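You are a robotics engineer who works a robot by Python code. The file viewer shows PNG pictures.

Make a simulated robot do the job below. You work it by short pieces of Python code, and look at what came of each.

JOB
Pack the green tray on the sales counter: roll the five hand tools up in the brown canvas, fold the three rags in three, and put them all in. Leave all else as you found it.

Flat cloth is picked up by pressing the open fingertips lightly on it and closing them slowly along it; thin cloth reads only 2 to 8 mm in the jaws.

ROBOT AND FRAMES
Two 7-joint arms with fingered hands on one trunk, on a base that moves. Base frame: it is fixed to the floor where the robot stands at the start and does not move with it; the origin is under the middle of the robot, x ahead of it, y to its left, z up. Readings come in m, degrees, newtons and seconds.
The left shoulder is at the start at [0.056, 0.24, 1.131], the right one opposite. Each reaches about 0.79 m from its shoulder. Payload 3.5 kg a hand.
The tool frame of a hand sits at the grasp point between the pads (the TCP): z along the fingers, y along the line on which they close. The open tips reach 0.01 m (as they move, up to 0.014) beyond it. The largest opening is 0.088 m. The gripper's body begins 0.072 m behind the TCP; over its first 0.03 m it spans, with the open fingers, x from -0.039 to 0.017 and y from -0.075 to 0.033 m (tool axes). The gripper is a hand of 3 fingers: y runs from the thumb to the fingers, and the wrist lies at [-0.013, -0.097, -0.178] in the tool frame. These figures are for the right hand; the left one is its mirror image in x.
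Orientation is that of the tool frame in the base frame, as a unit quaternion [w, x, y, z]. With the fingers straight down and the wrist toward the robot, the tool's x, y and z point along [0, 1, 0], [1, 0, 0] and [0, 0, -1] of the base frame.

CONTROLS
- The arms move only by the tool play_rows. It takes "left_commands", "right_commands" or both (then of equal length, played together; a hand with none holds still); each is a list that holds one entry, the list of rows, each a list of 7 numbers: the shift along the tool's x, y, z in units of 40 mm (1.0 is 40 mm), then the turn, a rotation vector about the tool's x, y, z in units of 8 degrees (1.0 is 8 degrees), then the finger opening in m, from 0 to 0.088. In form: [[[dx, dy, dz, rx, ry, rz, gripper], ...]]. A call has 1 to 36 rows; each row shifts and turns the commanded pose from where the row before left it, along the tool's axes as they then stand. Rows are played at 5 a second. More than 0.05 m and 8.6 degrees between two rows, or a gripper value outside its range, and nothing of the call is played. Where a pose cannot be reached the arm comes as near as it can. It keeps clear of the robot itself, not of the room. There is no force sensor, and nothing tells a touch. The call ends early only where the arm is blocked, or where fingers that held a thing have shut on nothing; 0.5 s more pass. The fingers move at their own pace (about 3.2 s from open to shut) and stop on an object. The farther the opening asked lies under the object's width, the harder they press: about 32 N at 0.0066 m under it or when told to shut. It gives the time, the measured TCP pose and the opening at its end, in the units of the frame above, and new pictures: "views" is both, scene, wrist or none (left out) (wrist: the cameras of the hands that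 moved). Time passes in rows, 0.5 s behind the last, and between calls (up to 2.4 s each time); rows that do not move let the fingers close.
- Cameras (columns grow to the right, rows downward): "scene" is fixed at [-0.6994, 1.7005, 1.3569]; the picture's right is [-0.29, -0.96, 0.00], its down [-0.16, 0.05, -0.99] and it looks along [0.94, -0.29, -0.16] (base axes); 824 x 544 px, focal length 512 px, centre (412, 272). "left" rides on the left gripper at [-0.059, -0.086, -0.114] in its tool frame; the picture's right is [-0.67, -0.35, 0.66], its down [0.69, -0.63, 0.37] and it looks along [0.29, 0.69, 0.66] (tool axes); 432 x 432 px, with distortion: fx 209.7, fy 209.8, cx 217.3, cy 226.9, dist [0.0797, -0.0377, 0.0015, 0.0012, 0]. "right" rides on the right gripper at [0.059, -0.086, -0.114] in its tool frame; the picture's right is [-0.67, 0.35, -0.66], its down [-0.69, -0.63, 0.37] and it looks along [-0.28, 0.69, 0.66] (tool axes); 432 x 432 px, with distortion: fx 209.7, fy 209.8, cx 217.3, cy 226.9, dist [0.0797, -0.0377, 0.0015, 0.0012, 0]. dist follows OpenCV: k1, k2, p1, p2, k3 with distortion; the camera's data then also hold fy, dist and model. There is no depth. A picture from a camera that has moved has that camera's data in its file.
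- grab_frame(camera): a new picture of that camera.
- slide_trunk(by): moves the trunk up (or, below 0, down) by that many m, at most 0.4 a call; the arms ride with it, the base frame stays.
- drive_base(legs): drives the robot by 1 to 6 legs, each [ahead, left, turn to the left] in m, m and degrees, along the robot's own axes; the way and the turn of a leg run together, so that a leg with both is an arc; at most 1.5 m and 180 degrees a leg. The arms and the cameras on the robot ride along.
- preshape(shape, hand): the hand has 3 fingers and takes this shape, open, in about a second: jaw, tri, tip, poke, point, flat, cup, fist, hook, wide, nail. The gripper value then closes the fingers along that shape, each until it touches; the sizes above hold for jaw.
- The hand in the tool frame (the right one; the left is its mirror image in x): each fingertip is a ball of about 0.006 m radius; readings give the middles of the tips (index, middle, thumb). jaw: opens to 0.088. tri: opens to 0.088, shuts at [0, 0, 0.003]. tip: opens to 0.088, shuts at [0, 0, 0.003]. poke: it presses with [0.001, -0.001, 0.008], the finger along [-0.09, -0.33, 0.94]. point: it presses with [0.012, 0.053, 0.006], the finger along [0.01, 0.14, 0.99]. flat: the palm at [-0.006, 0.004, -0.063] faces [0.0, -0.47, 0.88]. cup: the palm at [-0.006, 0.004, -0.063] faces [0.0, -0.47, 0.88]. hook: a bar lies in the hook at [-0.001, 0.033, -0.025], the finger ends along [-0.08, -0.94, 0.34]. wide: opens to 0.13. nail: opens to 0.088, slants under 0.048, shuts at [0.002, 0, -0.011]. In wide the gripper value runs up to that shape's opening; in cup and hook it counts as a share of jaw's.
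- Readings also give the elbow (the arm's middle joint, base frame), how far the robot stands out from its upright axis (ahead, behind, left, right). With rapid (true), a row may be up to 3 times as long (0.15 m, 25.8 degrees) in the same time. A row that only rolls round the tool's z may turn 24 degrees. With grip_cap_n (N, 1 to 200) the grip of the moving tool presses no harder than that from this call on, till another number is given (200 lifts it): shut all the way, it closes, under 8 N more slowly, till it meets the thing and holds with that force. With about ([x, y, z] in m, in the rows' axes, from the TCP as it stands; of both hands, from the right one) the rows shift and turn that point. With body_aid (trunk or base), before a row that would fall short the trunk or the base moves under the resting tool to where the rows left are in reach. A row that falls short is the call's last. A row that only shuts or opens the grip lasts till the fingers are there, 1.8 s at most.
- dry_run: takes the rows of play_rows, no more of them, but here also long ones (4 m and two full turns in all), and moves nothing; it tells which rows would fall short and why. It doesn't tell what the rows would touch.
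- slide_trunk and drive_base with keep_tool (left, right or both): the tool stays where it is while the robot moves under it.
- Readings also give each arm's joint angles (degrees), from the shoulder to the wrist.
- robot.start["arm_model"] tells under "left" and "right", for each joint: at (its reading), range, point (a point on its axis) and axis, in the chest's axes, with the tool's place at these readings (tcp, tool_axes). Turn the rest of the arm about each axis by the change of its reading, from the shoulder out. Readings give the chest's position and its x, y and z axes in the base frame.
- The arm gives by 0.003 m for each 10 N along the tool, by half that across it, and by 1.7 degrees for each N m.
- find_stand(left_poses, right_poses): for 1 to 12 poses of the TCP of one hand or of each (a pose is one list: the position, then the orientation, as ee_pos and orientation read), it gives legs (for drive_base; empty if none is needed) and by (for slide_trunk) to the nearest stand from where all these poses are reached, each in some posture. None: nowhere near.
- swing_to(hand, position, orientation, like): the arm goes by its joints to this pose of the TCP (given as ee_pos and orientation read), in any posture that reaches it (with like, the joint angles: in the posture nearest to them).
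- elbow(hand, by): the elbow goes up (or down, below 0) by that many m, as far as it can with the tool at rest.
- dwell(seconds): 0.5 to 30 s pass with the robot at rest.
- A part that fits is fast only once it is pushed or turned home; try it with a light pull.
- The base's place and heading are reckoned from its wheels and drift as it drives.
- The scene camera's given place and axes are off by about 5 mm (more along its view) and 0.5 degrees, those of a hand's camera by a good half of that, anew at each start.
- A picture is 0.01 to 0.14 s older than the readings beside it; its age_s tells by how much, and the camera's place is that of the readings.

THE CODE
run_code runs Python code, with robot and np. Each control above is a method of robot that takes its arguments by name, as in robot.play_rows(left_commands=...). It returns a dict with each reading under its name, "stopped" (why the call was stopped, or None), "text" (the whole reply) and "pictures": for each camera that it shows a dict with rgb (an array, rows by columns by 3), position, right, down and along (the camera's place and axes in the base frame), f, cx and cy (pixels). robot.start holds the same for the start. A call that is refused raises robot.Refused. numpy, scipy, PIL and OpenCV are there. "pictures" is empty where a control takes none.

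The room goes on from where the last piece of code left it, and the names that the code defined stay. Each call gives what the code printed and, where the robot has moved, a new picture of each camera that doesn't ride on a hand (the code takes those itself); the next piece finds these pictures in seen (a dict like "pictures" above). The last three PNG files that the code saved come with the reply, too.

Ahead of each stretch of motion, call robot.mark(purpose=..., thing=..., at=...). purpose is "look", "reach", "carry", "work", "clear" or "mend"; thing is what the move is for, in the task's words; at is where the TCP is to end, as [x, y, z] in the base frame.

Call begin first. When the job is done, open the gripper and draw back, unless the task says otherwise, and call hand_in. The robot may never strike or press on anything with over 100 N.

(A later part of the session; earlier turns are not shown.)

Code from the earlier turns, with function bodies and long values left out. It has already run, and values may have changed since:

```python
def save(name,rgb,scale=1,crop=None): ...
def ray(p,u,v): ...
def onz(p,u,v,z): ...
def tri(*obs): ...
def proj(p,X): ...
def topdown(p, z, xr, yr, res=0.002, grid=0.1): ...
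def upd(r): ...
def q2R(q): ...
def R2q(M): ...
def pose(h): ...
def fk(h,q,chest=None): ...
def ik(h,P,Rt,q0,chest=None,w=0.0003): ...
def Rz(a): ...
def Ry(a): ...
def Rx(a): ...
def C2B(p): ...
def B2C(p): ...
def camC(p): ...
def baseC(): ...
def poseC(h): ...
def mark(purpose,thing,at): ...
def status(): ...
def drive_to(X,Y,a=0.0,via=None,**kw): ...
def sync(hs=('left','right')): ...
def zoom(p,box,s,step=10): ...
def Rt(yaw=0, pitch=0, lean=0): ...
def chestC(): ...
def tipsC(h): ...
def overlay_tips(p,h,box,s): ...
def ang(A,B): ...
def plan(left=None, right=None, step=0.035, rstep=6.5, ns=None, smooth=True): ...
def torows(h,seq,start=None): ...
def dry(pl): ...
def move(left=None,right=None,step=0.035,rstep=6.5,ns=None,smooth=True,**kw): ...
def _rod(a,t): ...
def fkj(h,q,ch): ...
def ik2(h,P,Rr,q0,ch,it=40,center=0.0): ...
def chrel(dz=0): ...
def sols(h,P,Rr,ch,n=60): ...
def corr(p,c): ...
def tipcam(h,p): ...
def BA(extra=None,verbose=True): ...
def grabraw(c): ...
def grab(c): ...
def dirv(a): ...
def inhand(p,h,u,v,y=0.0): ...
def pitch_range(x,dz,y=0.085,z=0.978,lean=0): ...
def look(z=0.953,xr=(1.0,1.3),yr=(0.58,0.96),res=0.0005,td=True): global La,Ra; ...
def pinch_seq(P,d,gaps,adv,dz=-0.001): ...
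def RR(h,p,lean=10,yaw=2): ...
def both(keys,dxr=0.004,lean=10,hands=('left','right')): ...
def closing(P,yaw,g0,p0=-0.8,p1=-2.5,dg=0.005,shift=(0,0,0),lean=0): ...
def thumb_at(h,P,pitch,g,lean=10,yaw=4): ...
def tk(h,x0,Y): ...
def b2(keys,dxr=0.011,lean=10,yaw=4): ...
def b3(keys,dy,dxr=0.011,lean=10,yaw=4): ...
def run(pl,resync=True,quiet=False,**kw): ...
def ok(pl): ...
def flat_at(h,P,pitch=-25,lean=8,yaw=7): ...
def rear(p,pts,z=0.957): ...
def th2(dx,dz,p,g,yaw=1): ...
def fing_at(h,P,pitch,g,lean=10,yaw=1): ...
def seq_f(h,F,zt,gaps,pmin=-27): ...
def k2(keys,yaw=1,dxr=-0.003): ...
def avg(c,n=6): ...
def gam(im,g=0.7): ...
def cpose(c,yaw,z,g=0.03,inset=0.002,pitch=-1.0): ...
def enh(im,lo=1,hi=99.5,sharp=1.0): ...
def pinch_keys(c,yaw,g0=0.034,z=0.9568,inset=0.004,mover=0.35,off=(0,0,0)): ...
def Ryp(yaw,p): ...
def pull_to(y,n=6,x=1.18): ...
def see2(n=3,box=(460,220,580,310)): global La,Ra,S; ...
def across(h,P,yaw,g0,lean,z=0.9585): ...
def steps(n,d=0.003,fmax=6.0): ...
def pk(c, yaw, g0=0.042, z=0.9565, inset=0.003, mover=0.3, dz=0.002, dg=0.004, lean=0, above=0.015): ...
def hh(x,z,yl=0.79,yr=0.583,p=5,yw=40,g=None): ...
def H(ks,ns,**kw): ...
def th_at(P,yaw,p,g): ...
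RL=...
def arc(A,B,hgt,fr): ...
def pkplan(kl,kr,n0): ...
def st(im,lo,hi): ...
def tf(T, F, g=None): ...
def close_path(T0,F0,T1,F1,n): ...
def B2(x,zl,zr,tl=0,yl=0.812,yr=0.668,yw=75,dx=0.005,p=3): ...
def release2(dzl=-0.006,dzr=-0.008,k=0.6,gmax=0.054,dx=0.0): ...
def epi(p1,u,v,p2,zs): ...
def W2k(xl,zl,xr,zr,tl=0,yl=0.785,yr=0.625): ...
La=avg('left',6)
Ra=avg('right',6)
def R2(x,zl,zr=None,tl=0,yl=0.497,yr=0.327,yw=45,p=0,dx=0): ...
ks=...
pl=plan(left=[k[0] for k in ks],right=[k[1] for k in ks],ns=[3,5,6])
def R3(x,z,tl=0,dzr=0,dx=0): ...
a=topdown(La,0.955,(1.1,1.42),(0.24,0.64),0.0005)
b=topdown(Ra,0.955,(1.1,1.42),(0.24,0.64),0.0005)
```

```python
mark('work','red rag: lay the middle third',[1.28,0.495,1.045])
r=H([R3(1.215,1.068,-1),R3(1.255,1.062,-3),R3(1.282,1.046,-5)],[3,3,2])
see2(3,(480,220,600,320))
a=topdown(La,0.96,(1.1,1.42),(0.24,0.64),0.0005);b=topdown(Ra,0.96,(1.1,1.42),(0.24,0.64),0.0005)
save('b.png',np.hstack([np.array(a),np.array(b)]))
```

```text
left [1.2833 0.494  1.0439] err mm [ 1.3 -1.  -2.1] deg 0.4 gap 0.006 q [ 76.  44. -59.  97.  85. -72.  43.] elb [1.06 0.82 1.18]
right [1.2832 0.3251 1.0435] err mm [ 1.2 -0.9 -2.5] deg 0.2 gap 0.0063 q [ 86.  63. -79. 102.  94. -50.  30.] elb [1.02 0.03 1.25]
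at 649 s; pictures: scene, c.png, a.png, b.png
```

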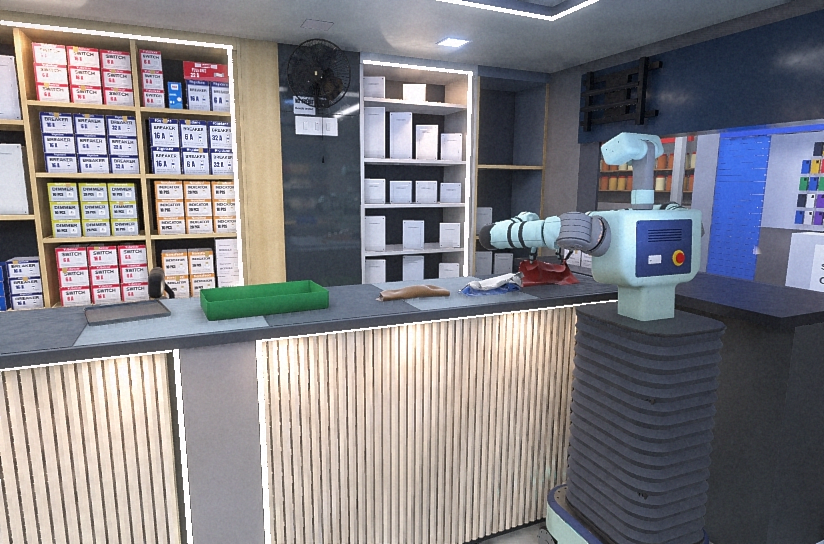

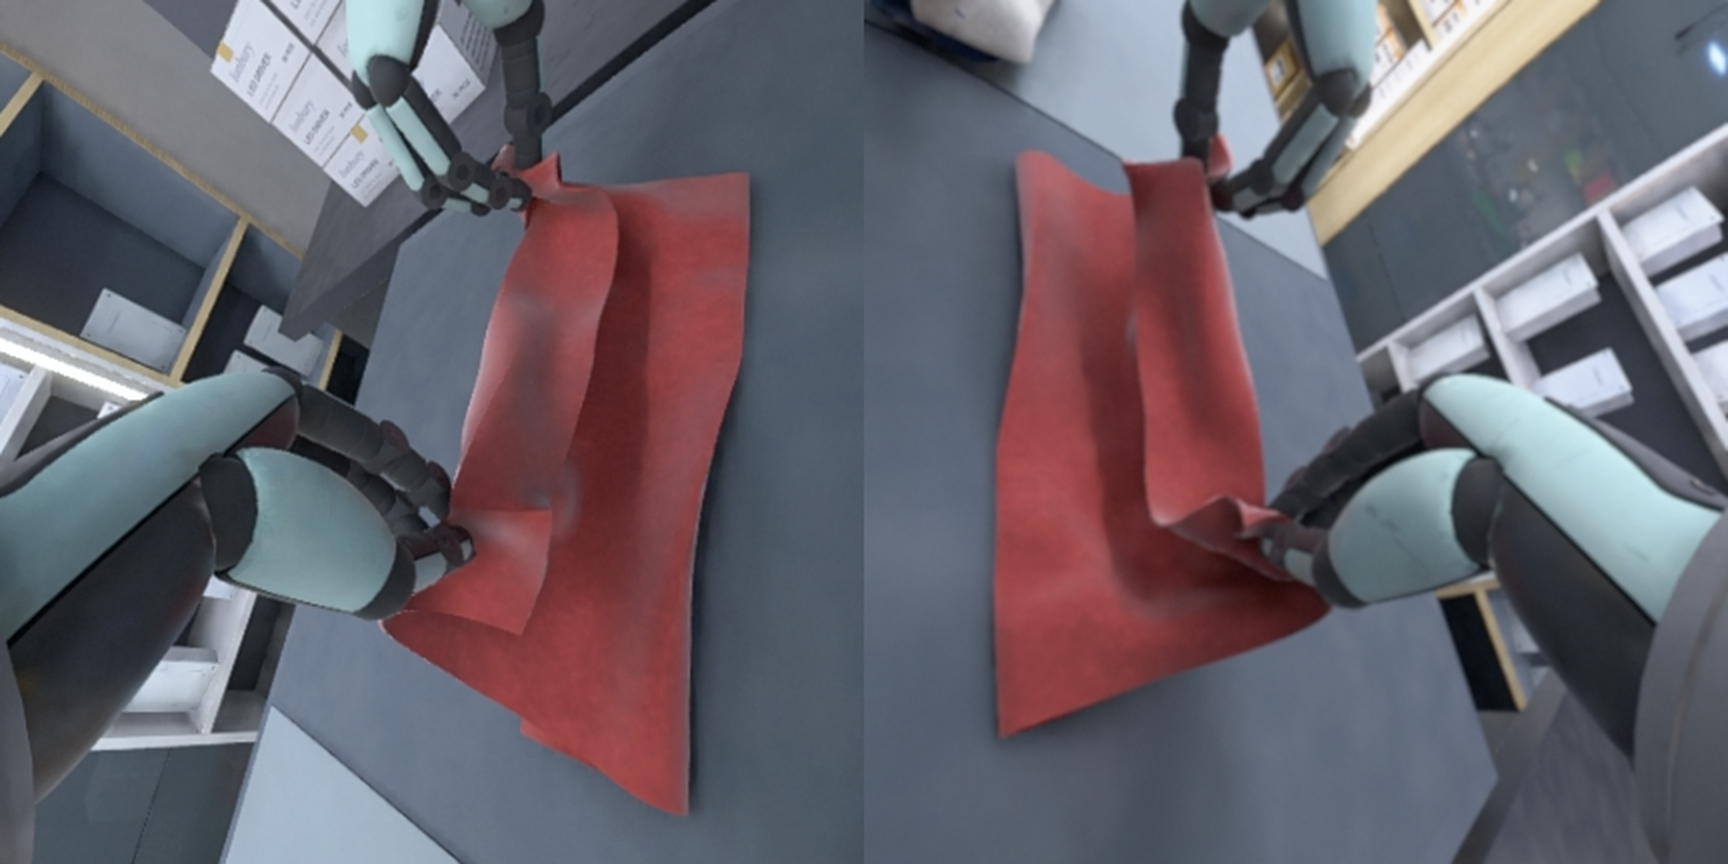

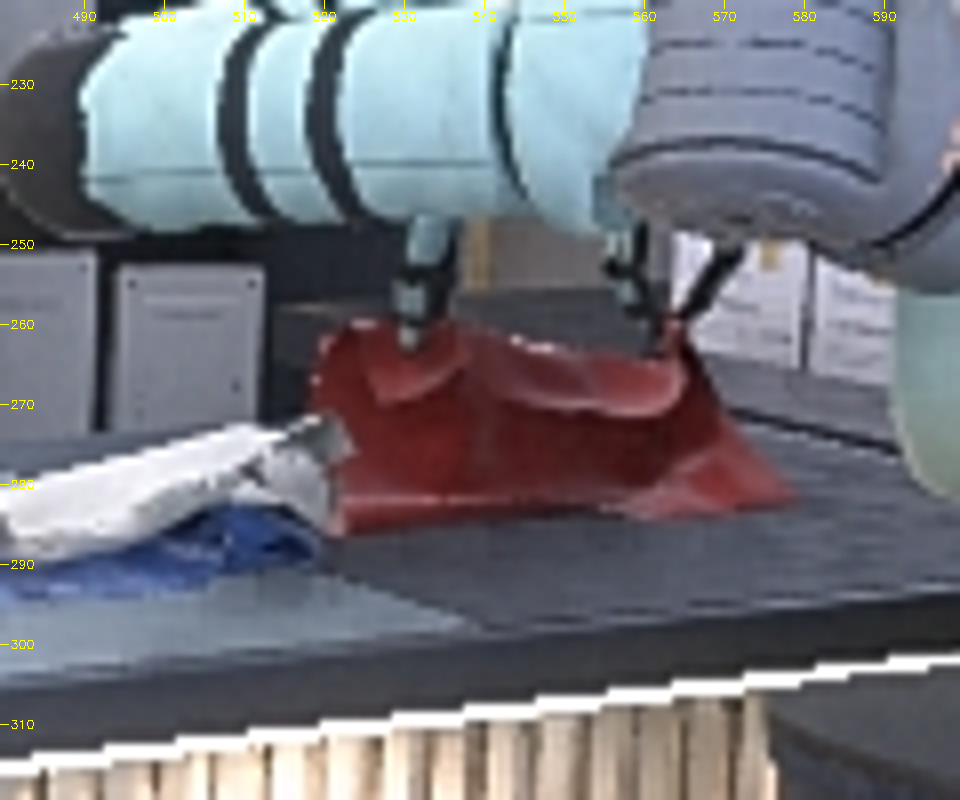

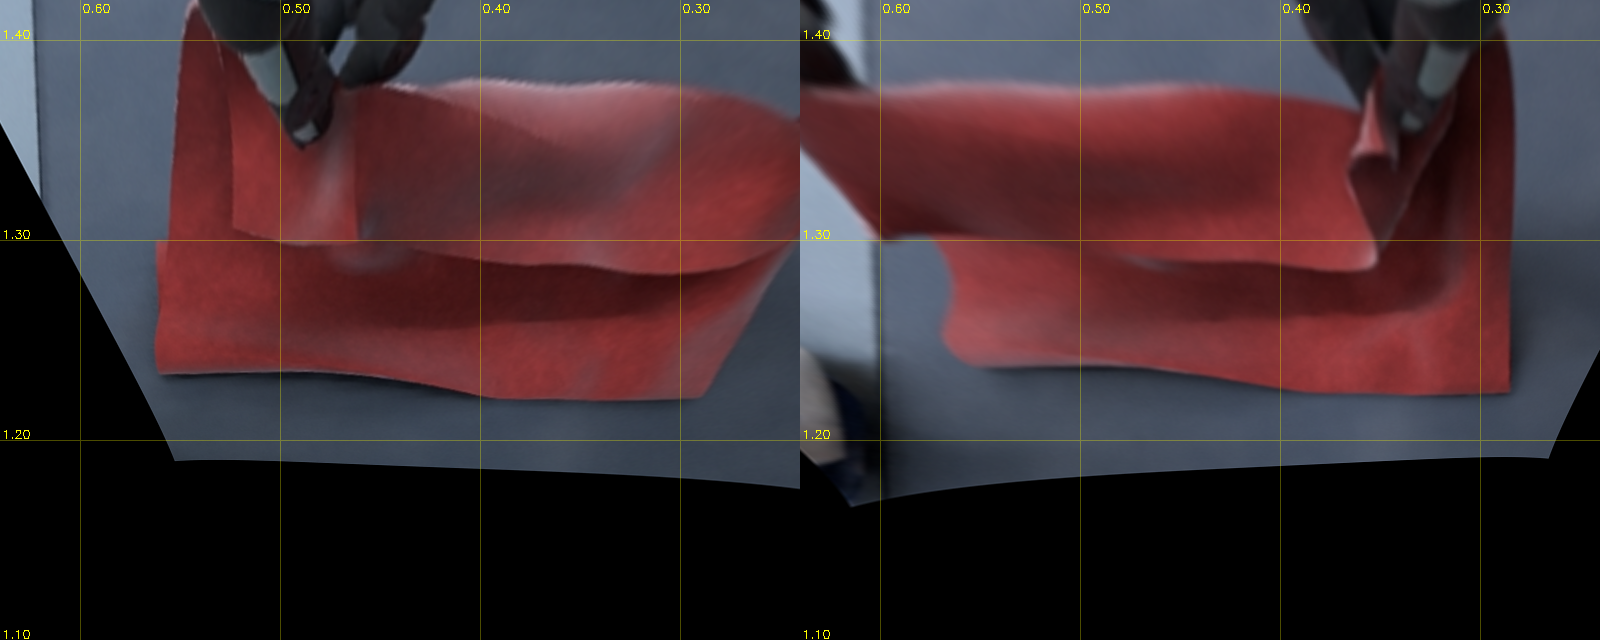

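```python
mark('work','red rag: lay the top third',[1.272,0.495,0.977])
r=H([R3(1.288,1.02,-5,0.002,0.003),R3(1.296,0.995,-5,0.001,0.002),R3(1.287,0.982,-5),R3(1.273,0.977,-5)],[2,2,2,2])
see2(3,(480,220,600,320))
a=topdown(La,0.965,(1.16,1.38),(0.24,0.64),0.0005);b=topdown(Ra,0.965,(1.16,1.38),(0.24,0.64),0.0005)
save('b.png',np.hstack([np.array(a),np.array(b)]))
```

```text
left [1.2742 0.4945 0.9752] err mm [ 1.2 -0.5 -1.8] deg 0.4 gap 0.006 q [ 68.  42. -61.  97.  74. -66.  43.] elb [1.05 0.82 1.14]
right [1.2739 0.3256 0.9747] err mm [ 0.9 -0.4 -2.3] deg 0.2 gap 0.0063 q [ 79.  61. -81. 102.  81. -44.  34.] elb [1.02 0.03 1.22]
at 651 s; pictures: scene, c.png, a.png, b.png
```

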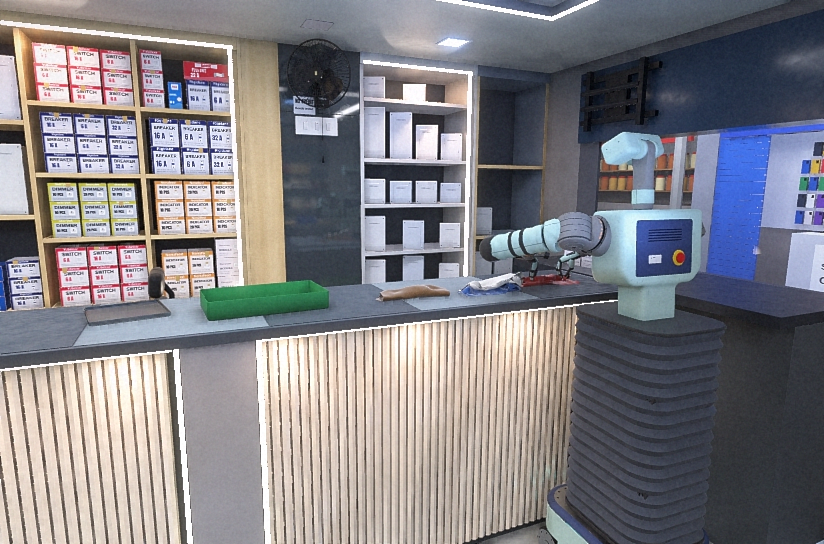

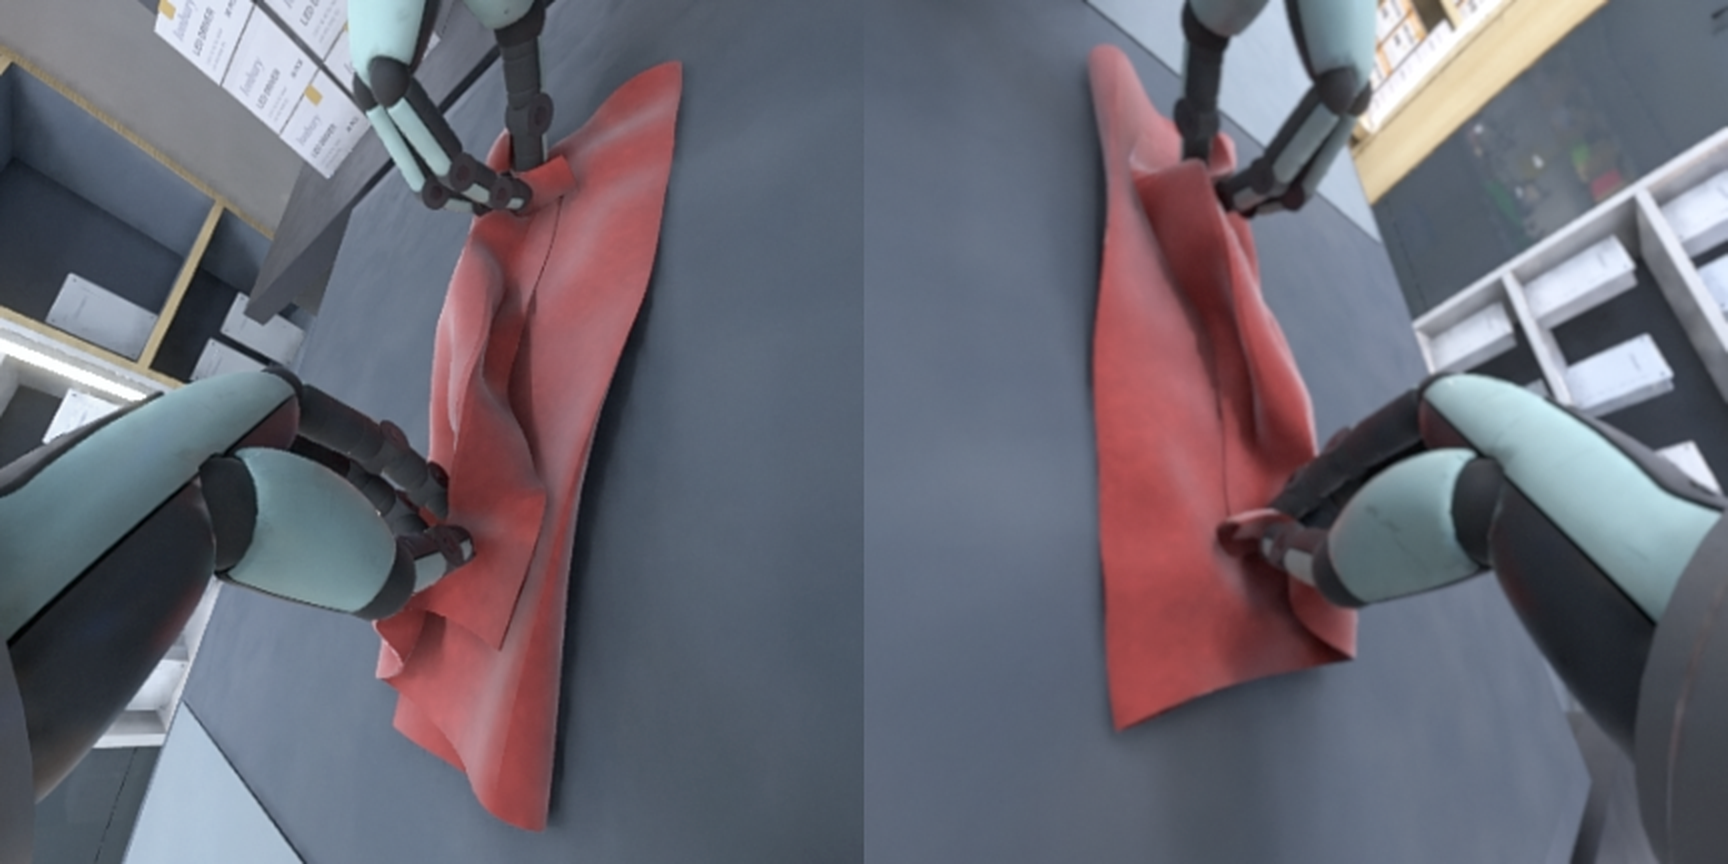

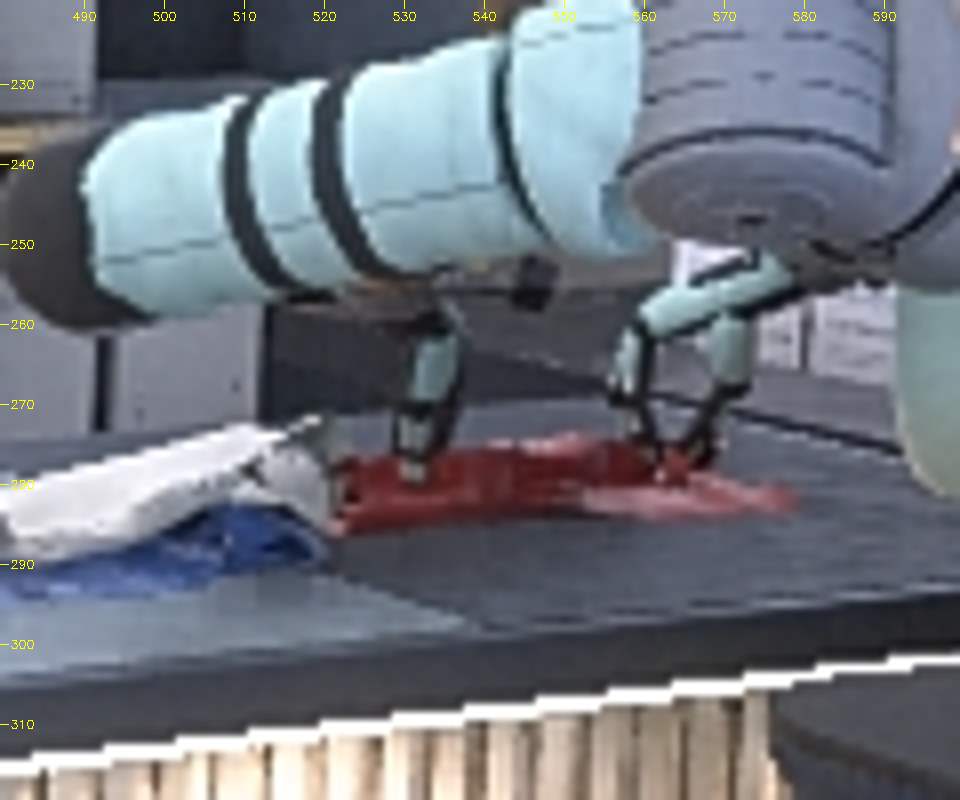

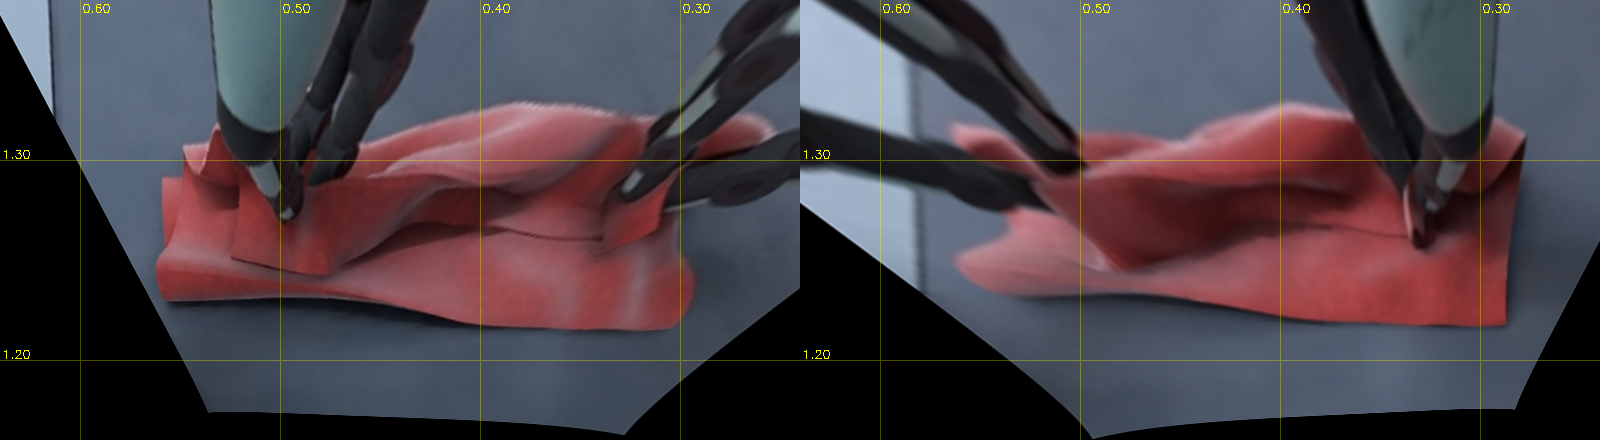

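```python
r=H([R3(1.266,0.986,-6,0,-0.008),R3(1.258,0.983,-6,-0.004,-0.016)],[2,2])
see2(3,None)
a=topdown(La,0.965,(1.16,1.38),(0.24,0.64),0.0005);b=topdown(Ra,0.965,(1.16,1.38),(0.24,0.64),0.0005)
save('b.png',np.hstack([np.array(a),np.array(b)]))
```

```text
left [1.2592 0.4937 0.9812] err mm [ 1.2 -1.3 -1.8] deg 0.4 gap 0.006 q [ 68.  44. -61. 102.  72. -68.  47.] elb [1.05 0.83 1.14]
right [1.2429 0.3261 0.9765] err mm [ 0.9  0.1 -2.5] deg 0.3 gap 0.0063 q [ 77.  64. -80. 111.  73. -46.  42.] elb [1.01 0.01 1.22]
at 653 s; pictures: scene, c.png, b.png
```

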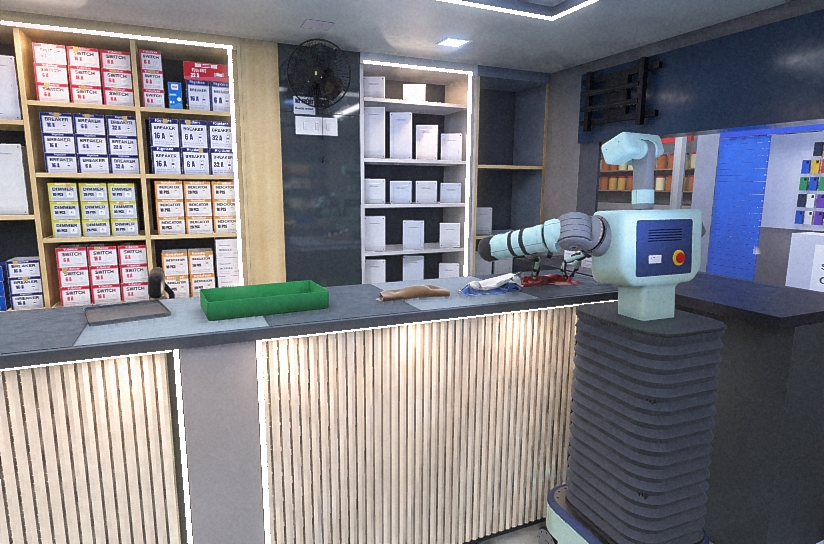

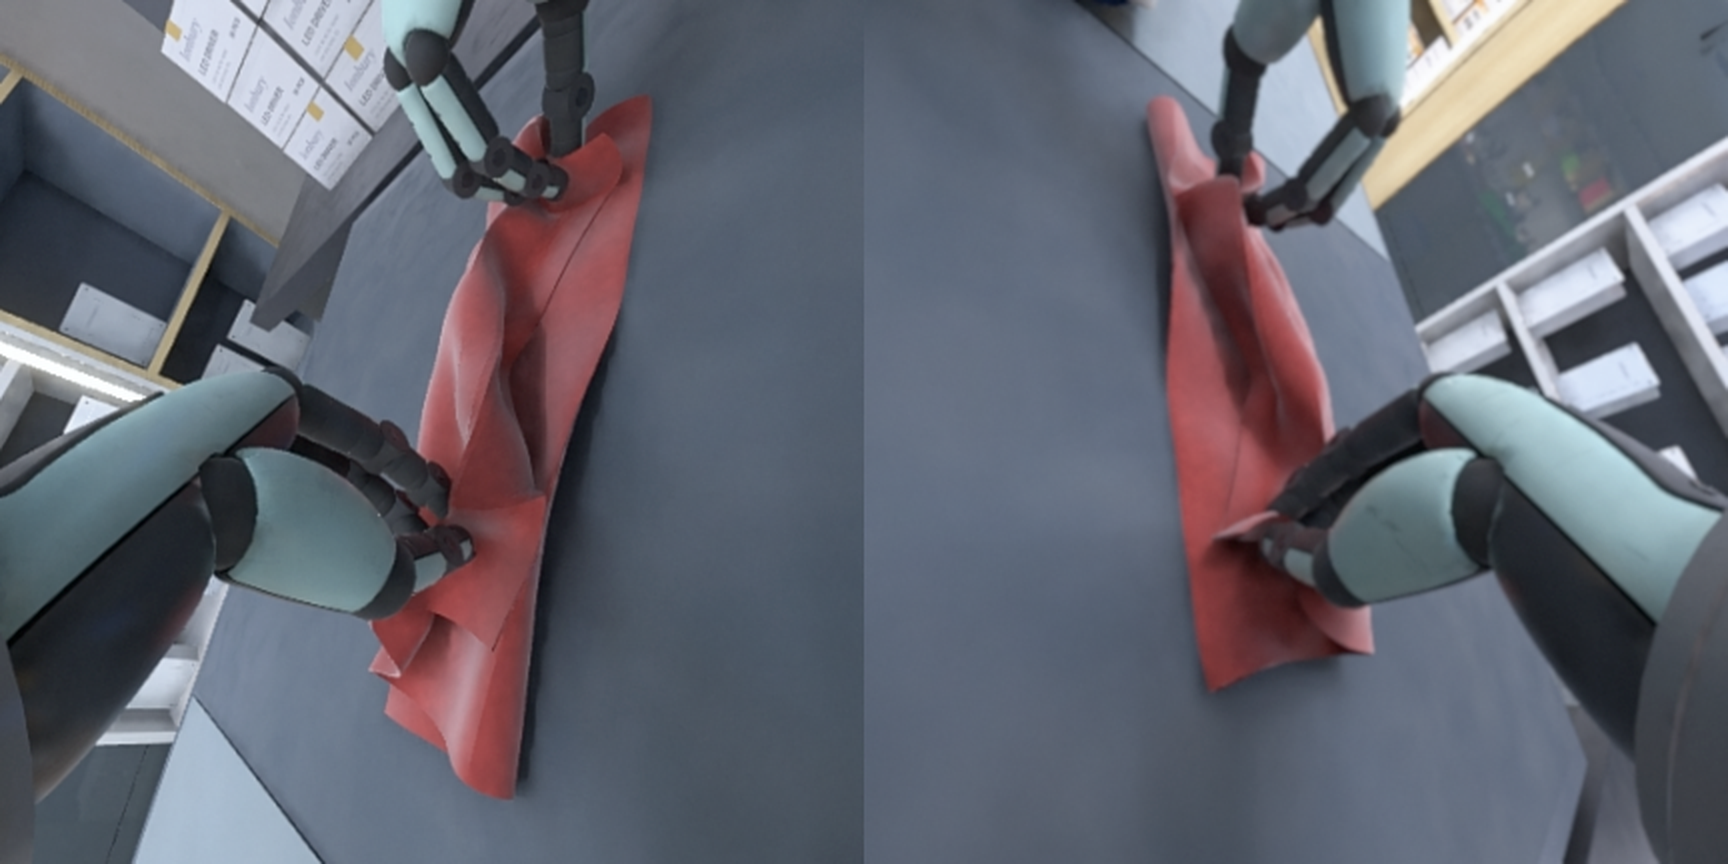

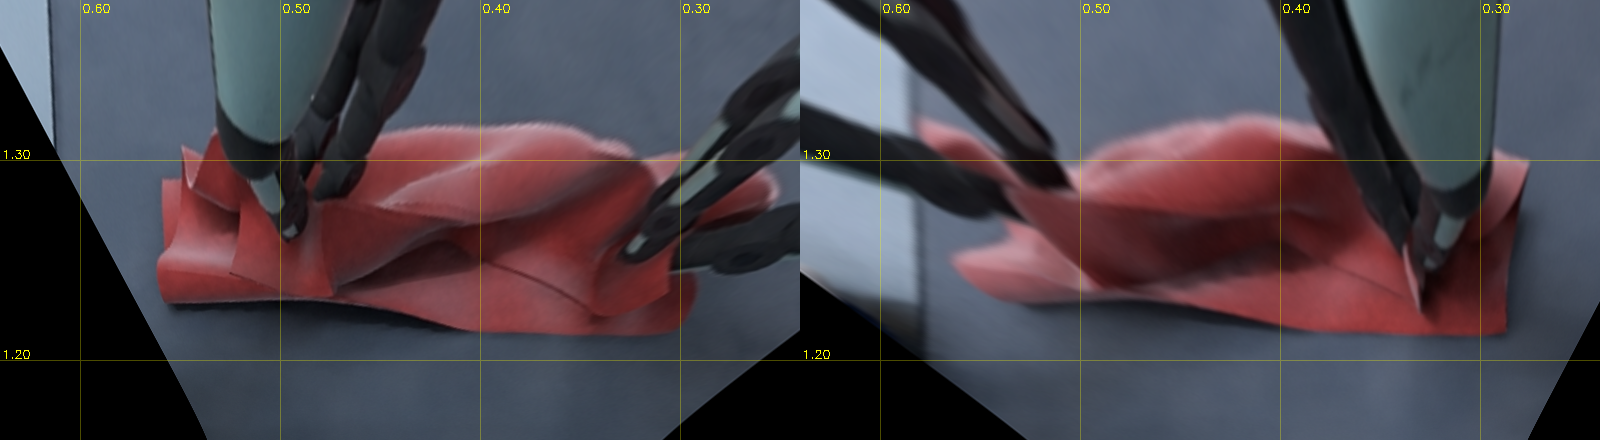

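```python
mark('clear','red rag: let go',[1.2,0.56,1.08])
l,r_=release2(-0.010,-0.010,k=0.62,gmax=0.048)
PL=l[-1][0];PR=r_[-1][0]
l+=[(PL+[-0.004,0.004,0.03],None,0.048),([1.22,0.555,1.09],RL(-62,0,10),0.048)]
r_+=[(PR+[-0.004,-0.004,0.03],None,0.048),([1.22,0.29,1.09],RL(60,0,10),0.048)]
pl=plan(left=l,right=r_,ns=[1]*(len(l)-2)+[2,3],smooth=False)
if ok(pl): run(pl)
see2(3,(480,240,600,320))
a=topdown(La,0.965,(1.16,1.38),(0.24,0.64),0.0005);b=topdown(Ra,0.965,(1.16,1.38),(0.24,0.64),0.0005)
save('b.png',np.hstack([np.array(a),np.array(b)]))
```

```text
left [1.2217 0.553  1.0892] err mm [ 1.7 -2.  -0.8] deg 0.3 gap 0.0465 q [ 83.  55. -59. 100. 118. -86.  26.] elb [1.04 0.85 1.24]
right [1.221  0.2899 1.0873] err mm [ 1.  -0.1 -2.7] deg 0.5 gap 0.0465 q [ 93.  70. -79. 104. 124. -70.  12.] elb [1.   0.01 1.29]
at 656 s; pictures: scene, c.png, a.png, b.png
```

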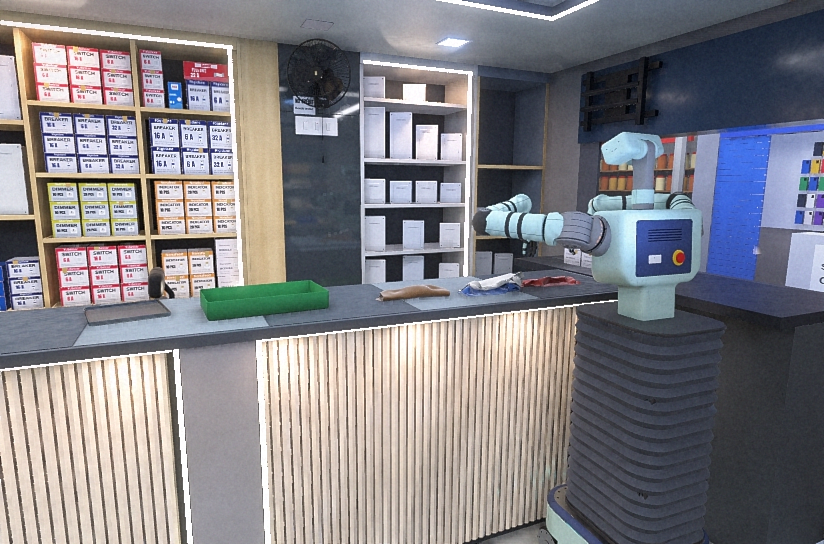

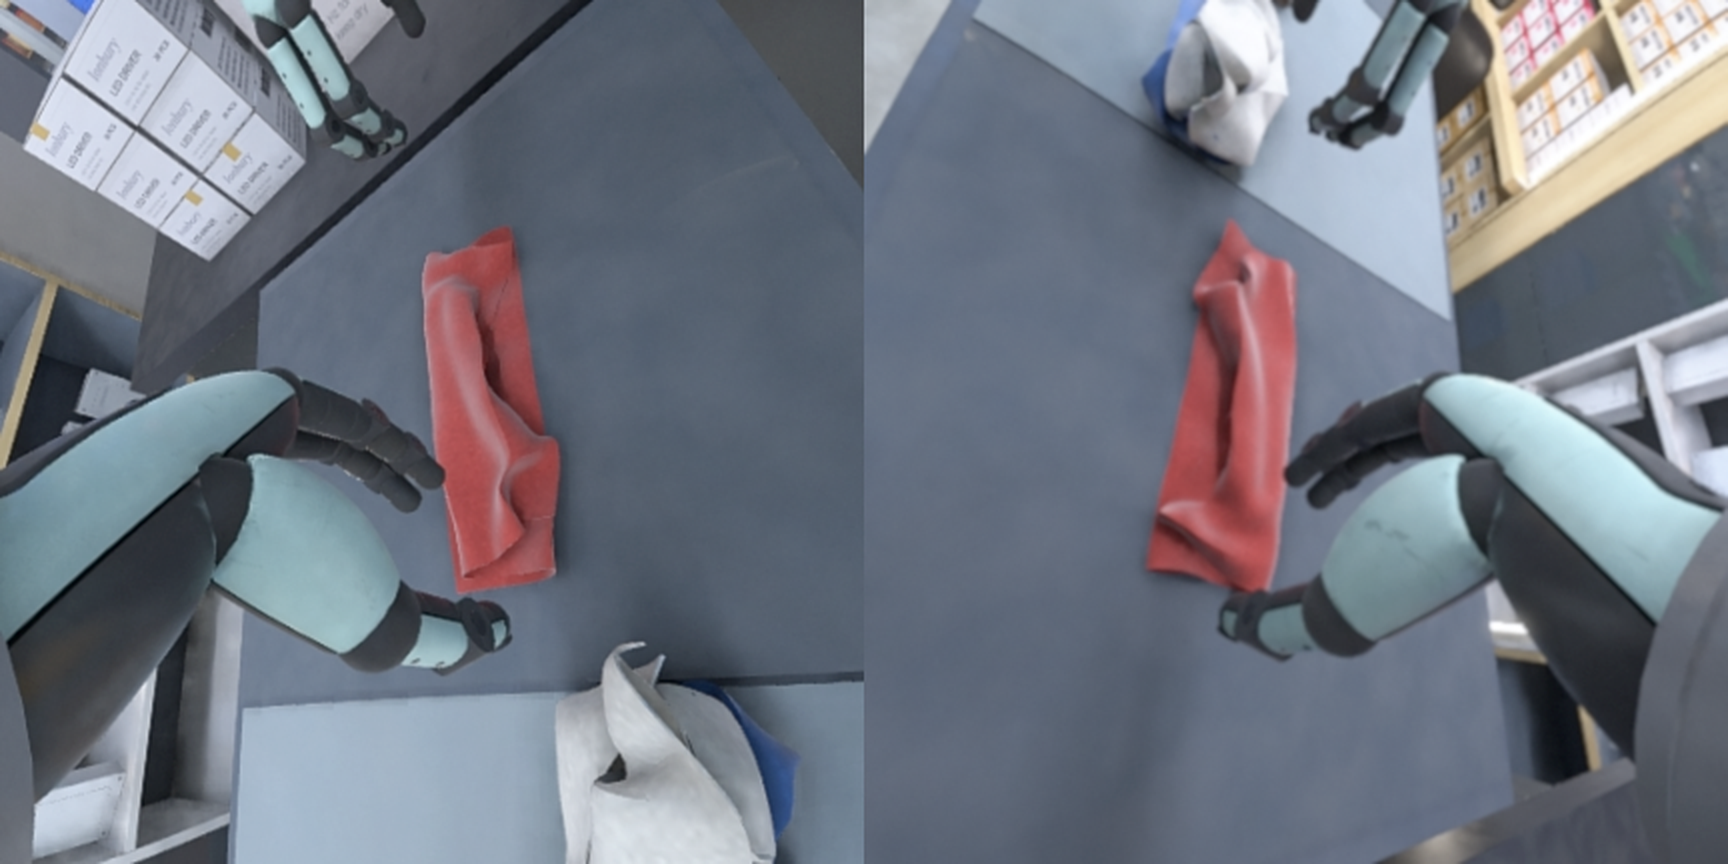

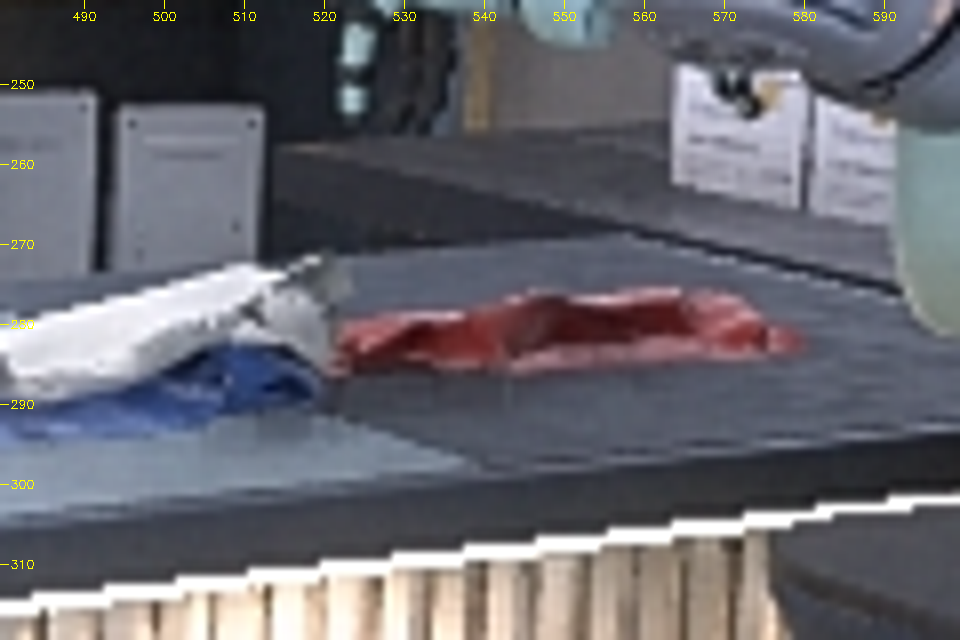

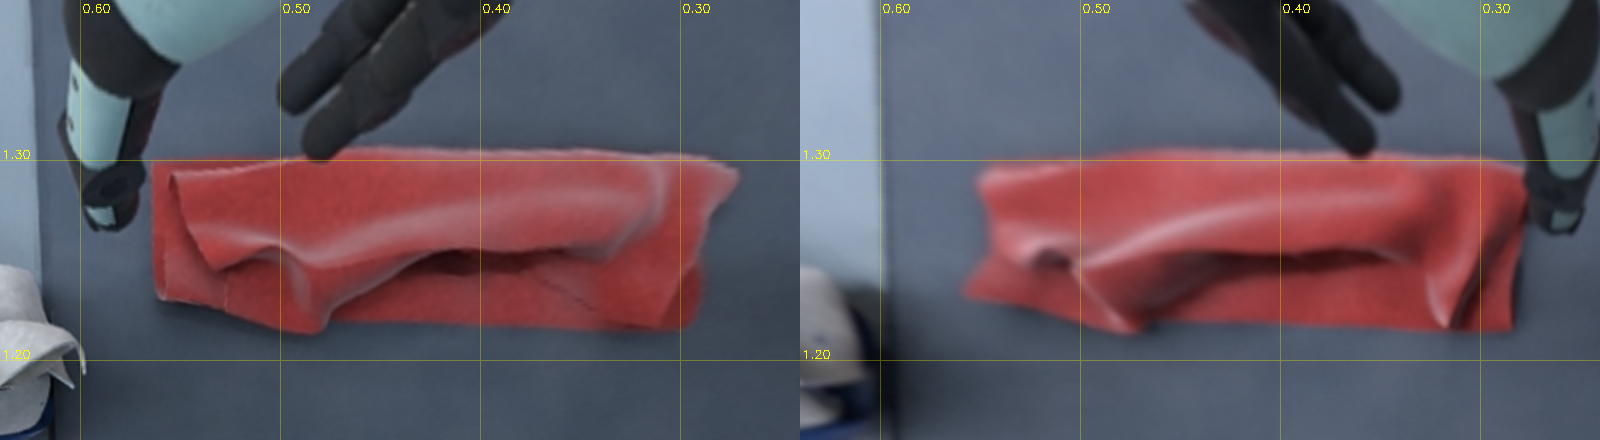

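```python
La=avg('left',8);Ra=avg('right',8)
save('a.png',np.hstack([st(zoom(La,(200,105,295,305),6),10,200),st(zoom(Ra,(130,105,225,305),6),10,200)]))
print('ridge',tri((La,503/2,465/2),(Ra,(1240-864)/2,290/2)))
print('pleat L',tri((La,557/2,440/2),(Ra,(1194-864)/2,295/2)))
```

```text
ridge (array([1.2469, 0.4907, 0.9726]), [0.001091144408979473, 0.0010911444089790024])
pleat L (array([1.2159, 0.4789, 0.9576]), [0.0010377366869378445, 0.0010377366869373497])
at 656 s; pictures: a.png
```

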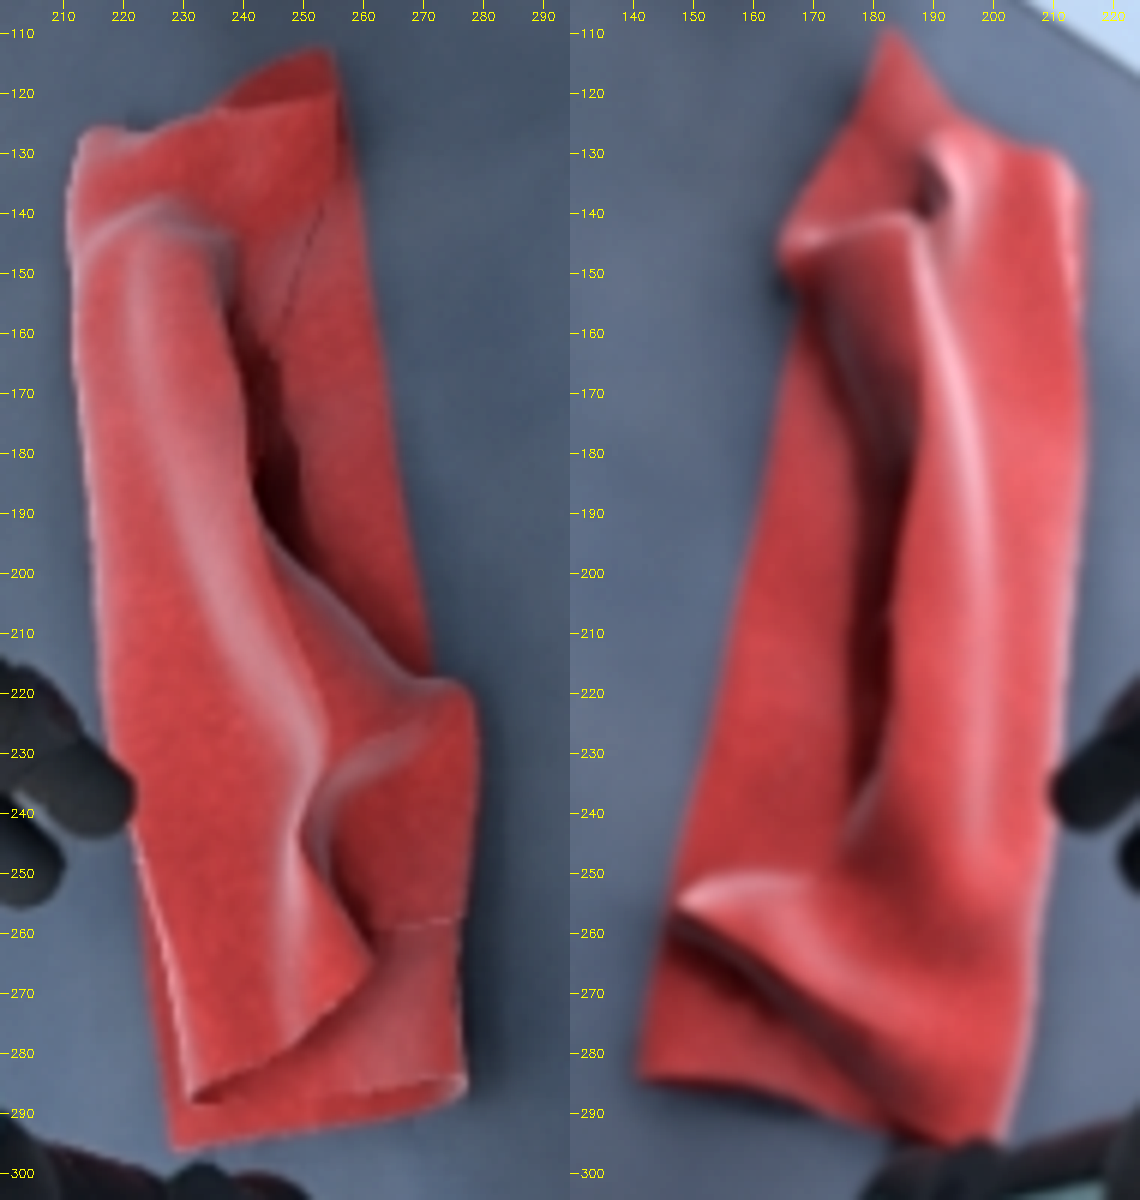

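```python
def fz(F,yaw,L=0.06,up=0.014):
    F=np.array(F,float);T=F-dirv(yaw)*np.sqrt(L*L-up*up)+[0,0,up];return tf(T,F)
mark('work','red rag: smooth the top layer',[1.228,0.575,0.97])
l=[fz([1.236,0.510,0.99],-78),fz([1.236,0.511,0.9625],-78),fz([1.234,0.528,0.9622],-78),fz([1.232,0.543,0.9625],-78),fz([1.232,0.556,0.966],-78),fz([1.24,0.56,1.0],-78)]
r_=[fz([1.235,0.342,0.99],78),fz([1.235,0.341,0.9635],78),fz([1.233,0.334,0.9632],78),fz([1.231,0.322,0.9635],78),fz([1.231,0.292,0.966],78),fz([1.24,0.286,1.0],78)]
pl=plan(left=l,right=r_,ns=[5,3,2,2,3,2])
if ok(pl): run(pl)
see2(3,(480,240,600,320))
a=topdown(La,0.965,(1.16,1.38),(0.24,0.64),0.0005);b=topdown(Ra,0.965,(1.16,1.38),(0.24,0.64),0.0005)
save('b.png',np.hstack([np.array(a),np.array(b)]))
```

```text
left [1.2351 0.5868 1.0079] err mm [ 1.1 -1.2 -1.5] deg 0.3 gap 0.0474 q [ 72.  52. -58.  93. 118. -86.  -0.] elb [1.04 0.86 1.18]
right [1.2347 0.2578 1.0066] err mm [ 0.6 -0.2 -2.8] deg 0.3 gap 0.0465 q [ 82.  65. -77.  94. 128. -72. -16.] elb [1.01 0.02 1.24]
at 660 s; pictures: scene, c.png, a.png, b.png
```

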